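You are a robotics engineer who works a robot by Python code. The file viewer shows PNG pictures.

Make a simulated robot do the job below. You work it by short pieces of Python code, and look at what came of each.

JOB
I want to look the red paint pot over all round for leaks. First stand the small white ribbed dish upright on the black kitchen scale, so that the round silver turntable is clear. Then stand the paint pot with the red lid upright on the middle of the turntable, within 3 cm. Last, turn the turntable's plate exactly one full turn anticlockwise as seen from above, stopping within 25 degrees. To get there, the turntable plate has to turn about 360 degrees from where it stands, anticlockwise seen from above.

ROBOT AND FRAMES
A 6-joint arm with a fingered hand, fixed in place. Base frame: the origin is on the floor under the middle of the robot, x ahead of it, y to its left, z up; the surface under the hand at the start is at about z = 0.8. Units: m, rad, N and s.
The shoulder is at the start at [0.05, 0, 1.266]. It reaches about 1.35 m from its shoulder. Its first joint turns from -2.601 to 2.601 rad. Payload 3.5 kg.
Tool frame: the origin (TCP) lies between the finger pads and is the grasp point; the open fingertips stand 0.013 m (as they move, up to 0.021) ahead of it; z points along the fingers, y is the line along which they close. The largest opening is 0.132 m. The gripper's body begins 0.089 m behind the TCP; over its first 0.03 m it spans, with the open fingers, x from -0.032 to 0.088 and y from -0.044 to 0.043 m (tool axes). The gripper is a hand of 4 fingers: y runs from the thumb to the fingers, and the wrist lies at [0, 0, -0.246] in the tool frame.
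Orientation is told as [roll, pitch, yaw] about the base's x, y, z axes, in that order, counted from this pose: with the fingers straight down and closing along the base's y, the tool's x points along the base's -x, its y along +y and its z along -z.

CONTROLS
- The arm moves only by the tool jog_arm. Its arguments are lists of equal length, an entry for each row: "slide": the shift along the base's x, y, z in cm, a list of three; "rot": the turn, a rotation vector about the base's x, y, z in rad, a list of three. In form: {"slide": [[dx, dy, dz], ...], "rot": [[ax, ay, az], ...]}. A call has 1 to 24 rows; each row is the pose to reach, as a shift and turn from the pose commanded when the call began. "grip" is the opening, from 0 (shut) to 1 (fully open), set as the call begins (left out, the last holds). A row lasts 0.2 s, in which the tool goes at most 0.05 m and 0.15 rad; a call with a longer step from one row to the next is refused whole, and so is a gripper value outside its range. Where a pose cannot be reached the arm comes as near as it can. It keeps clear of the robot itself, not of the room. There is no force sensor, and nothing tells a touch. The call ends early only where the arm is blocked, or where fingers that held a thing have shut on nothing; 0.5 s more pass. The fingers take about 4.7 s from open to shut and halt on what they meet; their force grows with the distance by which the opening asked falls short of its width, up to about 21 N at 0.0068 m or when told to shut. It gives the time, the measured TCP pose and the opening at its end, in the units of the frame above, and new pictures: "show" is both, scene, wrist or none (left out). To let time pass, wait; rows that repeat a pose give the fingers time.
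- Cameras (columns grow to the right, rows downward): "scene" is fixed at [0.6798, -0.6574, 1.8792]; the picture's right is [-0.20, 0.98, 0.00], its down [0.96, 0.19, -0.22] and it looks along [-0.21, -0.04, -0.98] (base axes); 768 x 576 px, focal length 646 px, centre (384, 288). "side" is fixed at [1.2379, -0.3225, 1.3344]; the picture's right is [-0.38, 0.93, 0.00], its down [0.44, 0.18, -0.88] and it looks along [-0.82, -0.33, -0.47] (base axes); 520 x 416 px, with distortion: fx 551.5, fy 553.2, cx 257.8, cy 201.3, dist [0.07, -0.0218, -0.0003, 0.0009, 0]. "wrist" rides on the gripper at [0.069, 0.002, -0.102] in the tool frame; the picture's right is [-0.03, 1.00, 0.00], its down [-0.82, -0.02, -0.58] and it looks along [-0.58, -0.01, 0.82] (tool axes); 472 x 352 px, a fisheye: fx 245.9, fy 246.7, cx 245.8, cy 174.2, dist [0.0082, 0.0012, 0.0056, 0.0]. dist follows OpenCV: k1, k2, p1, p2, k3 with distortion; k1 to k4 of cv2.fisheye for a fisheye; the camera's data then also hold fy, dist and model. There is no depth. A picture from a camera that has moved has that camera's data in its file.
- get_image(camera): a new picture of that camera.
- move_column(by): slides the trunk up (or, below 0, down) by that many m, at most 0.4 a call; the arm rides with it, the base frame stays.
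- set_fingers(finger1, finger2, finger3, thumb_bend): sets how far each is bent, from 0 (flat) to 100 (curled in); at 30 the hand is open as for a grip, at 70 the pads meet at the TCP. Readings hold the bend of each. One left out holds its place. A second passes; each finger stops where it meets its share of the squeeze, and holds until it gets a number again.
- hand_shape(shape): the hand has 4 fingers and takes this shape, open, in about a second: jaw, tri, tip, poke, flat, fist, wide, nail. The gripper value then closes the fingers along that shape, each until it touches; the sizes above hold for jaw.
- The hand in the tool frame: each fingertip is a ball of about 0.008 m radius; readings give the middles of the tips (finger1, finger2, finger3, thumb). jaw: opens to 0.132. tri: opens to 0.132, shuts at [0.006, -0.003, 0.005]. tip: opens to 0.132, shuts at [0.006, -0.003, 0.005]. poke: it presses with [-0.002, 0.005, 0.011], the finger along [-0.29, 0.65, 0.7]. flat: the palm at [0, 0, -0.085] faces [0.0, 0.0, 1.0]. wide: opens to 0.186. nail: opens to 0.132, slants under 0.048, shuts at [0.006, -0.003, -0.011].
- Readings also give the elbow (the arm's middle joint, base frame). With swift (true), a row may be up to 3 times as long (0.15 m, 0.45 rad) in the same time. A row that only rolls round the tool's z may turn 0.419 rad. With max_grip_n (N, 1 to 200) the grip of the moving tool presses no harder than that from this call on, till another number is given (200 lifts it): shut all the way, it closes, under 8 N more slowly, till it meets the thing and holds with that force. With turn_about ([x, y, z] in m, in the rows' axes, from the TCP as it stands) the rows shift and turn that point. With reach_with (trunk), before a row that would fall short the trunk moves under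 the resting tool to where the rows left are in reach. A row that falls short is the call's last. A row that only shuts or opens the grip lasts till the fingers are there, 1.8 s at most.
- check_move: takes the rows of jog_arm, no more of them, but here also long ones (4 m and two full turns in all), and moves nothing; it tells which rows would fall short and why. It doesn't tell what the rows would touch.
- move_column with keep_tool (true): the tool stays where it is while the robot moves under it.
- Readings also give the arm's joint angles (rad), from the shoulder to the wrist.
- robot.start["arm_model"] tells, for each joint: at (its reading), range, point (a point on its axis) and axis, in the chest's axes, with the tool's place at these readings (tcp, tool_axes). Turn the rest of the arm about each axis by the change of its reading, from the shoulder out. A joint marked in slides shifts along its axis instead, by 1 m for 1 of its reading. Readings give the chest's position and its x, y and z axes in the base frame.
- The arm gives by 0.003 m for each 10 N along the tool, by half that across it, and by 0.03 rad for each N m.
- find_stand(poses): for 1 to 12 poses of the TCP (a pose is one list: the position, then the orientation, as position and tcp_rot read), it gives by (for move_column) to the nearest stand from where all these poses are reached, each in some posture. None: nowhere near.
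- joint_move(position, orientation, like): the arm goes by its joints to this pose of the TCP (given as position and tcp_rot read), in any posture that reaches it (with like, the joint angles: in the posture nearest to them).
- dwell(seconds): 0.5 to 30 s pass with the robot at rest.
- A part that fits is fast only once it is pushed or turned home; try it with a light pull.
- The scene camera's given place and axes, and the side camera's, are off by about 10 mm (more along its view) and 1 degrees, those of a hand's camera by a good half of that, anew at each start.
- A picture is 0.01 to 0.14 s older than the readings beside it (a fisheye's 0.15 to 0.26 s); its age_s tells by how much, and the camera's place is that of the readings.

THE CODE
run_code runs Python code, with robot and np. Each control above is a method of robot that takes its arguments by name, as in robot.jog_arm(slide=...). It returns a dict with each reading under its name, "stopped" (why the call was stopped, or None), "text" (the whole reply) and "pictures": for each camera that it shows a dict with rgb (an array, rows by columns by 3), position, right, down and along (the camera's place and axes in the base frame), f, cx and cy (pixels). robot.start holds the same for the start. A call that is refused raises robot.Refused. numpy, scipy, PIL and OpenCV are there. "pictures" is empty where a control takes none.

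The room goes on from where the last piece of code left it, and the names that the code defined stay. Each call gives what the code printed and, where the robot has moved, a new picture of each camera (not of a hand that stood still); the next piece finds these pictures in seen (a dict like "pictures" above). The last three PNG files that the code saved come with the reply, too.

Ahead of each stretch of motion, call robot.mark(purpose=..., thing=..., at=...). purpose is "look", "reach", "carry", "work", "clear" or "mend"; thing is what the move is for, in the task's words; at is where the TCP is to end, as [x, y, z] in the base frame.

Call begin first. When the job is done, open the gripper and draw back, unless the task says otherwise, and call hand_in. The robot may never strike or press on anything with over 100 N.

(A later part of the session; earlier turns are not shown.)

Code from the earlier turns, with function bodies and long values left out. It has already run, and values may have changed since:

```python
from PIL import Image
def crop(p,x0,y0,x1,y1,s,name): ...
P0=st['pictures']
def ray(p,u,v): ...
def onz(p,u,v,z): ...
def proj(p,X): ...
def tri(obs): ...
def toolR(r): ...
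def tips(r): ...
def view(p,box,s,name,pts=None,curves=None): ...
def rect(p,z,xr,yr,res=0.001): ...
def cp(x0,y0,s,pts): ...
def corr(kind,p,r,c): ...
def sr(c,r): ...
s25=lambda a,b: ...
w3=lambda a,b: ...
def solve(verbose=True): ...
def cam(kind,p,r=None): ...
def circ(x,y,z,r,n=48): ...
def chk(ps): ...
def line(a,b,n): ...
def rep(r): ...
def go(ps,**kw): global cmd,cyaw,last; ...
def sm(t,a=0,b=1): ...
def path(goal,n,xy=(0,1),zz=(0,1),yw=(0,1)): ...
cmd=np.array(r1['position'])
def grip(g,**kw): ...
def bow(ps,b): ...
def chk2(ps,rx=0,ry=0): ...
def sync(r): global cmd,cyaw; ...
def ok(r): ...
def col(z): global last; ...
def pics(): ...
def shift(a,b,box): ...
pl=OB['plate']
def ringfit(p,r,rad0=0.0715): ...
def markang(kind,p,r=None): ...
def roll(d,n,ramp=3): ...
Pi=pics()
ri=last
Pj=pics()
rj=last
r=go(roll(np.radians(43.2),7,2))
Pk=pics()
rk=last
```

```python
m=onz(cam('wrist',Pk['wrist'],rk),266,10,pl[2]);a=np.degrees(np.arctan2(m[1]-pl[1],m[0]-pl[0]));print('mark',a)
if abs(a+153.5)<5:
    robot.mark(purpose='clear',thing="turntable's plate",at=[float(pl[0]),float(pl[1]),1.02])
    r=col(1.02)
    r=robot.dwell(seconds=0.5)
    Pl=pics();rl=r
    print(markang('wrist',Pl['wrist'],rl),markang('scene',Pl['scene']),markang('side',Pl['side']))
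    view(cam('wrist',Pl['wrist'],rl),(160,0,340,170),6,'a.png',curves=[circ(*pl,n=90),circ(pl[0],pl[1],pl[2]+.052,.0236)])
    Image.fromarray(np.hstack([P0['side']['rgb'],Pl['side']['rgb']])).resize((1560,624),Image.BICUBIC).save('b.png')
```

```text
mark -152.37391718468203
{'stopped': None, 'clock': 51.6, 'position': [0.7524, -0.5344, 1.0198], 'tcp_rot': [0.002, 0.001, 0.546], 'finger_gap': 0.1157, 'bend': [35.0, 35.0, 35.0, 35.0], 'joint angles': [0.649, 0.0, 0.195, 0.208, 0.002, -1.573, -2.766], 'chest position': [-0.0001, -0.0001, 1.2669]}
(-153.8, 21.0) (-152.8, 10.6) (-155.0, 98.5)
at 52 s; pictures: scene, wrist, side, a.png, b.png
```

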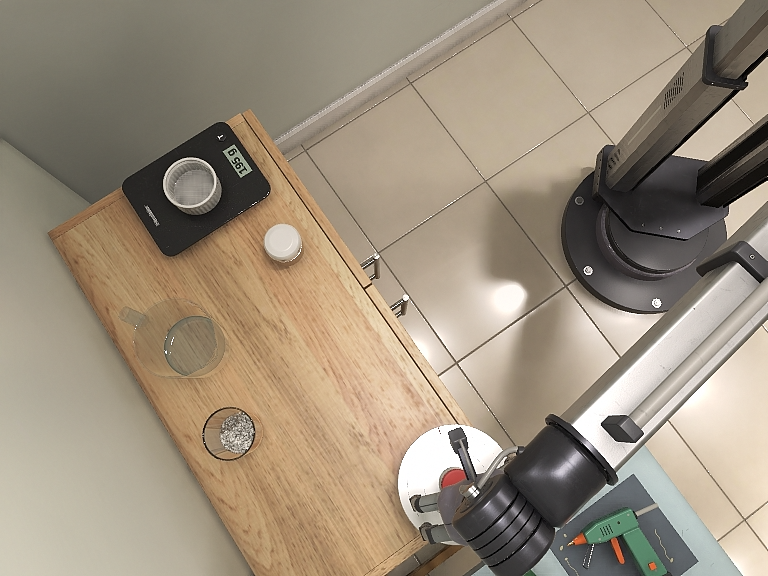

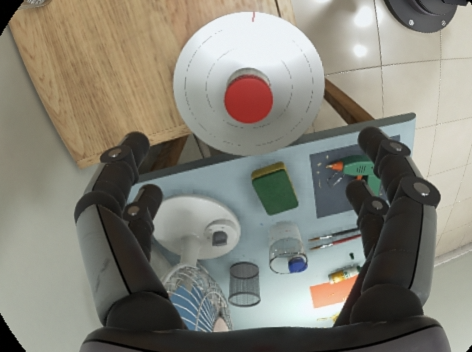

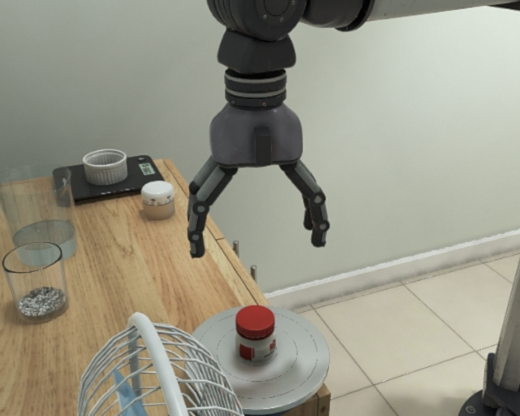

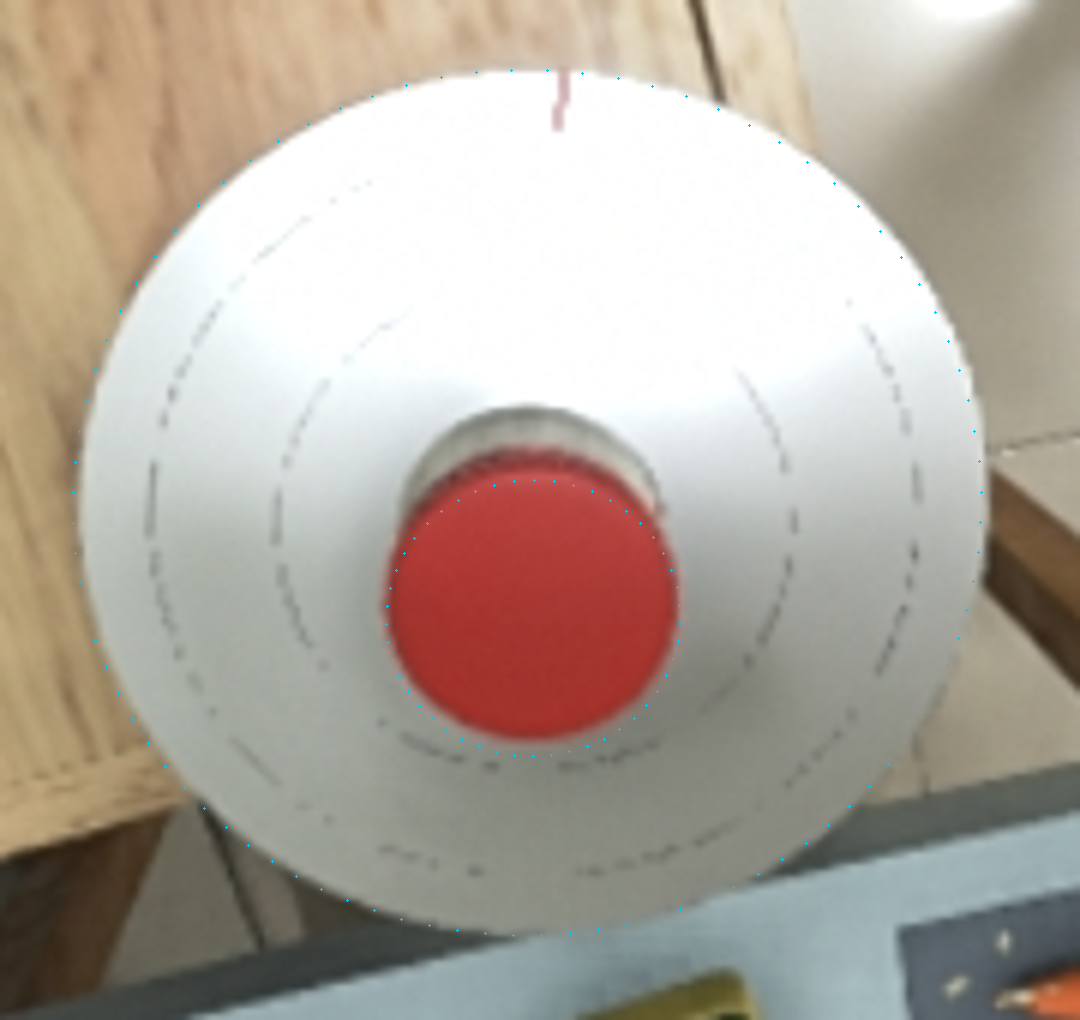

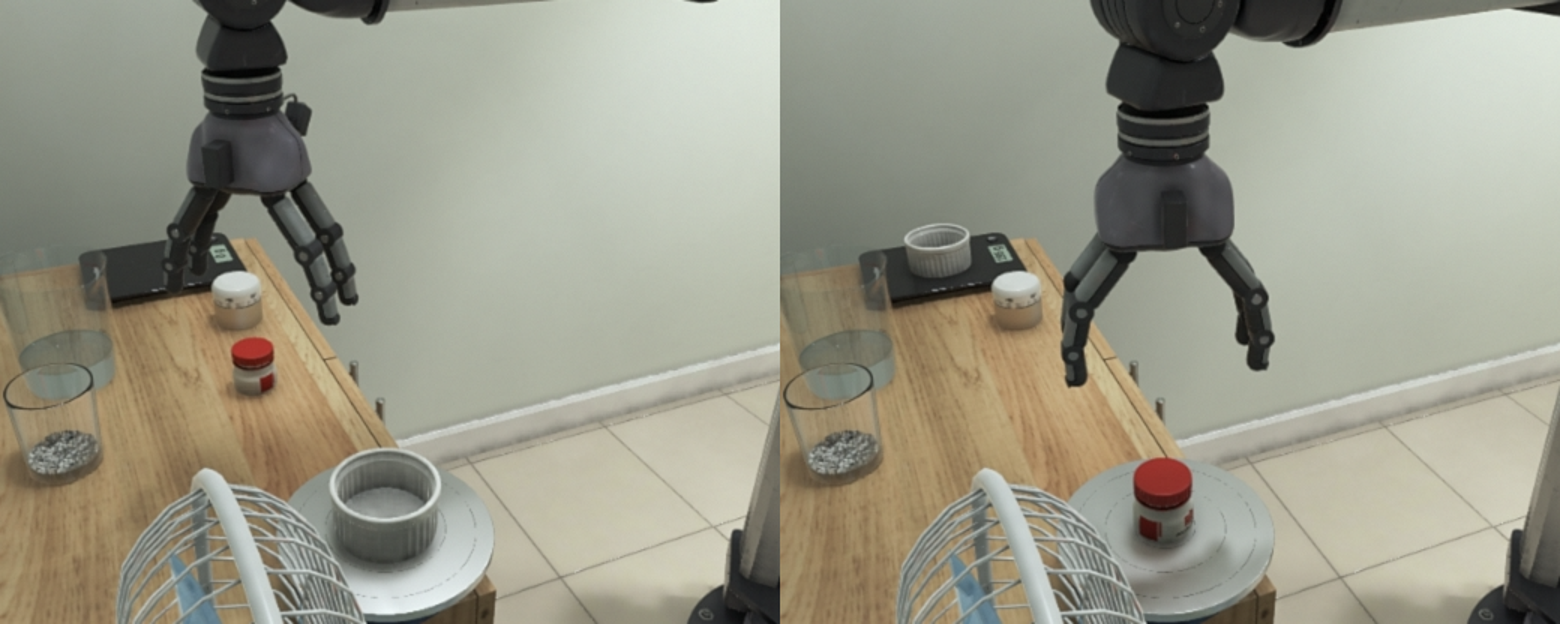

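Request:
hand_in()

```text
Handed in.
```

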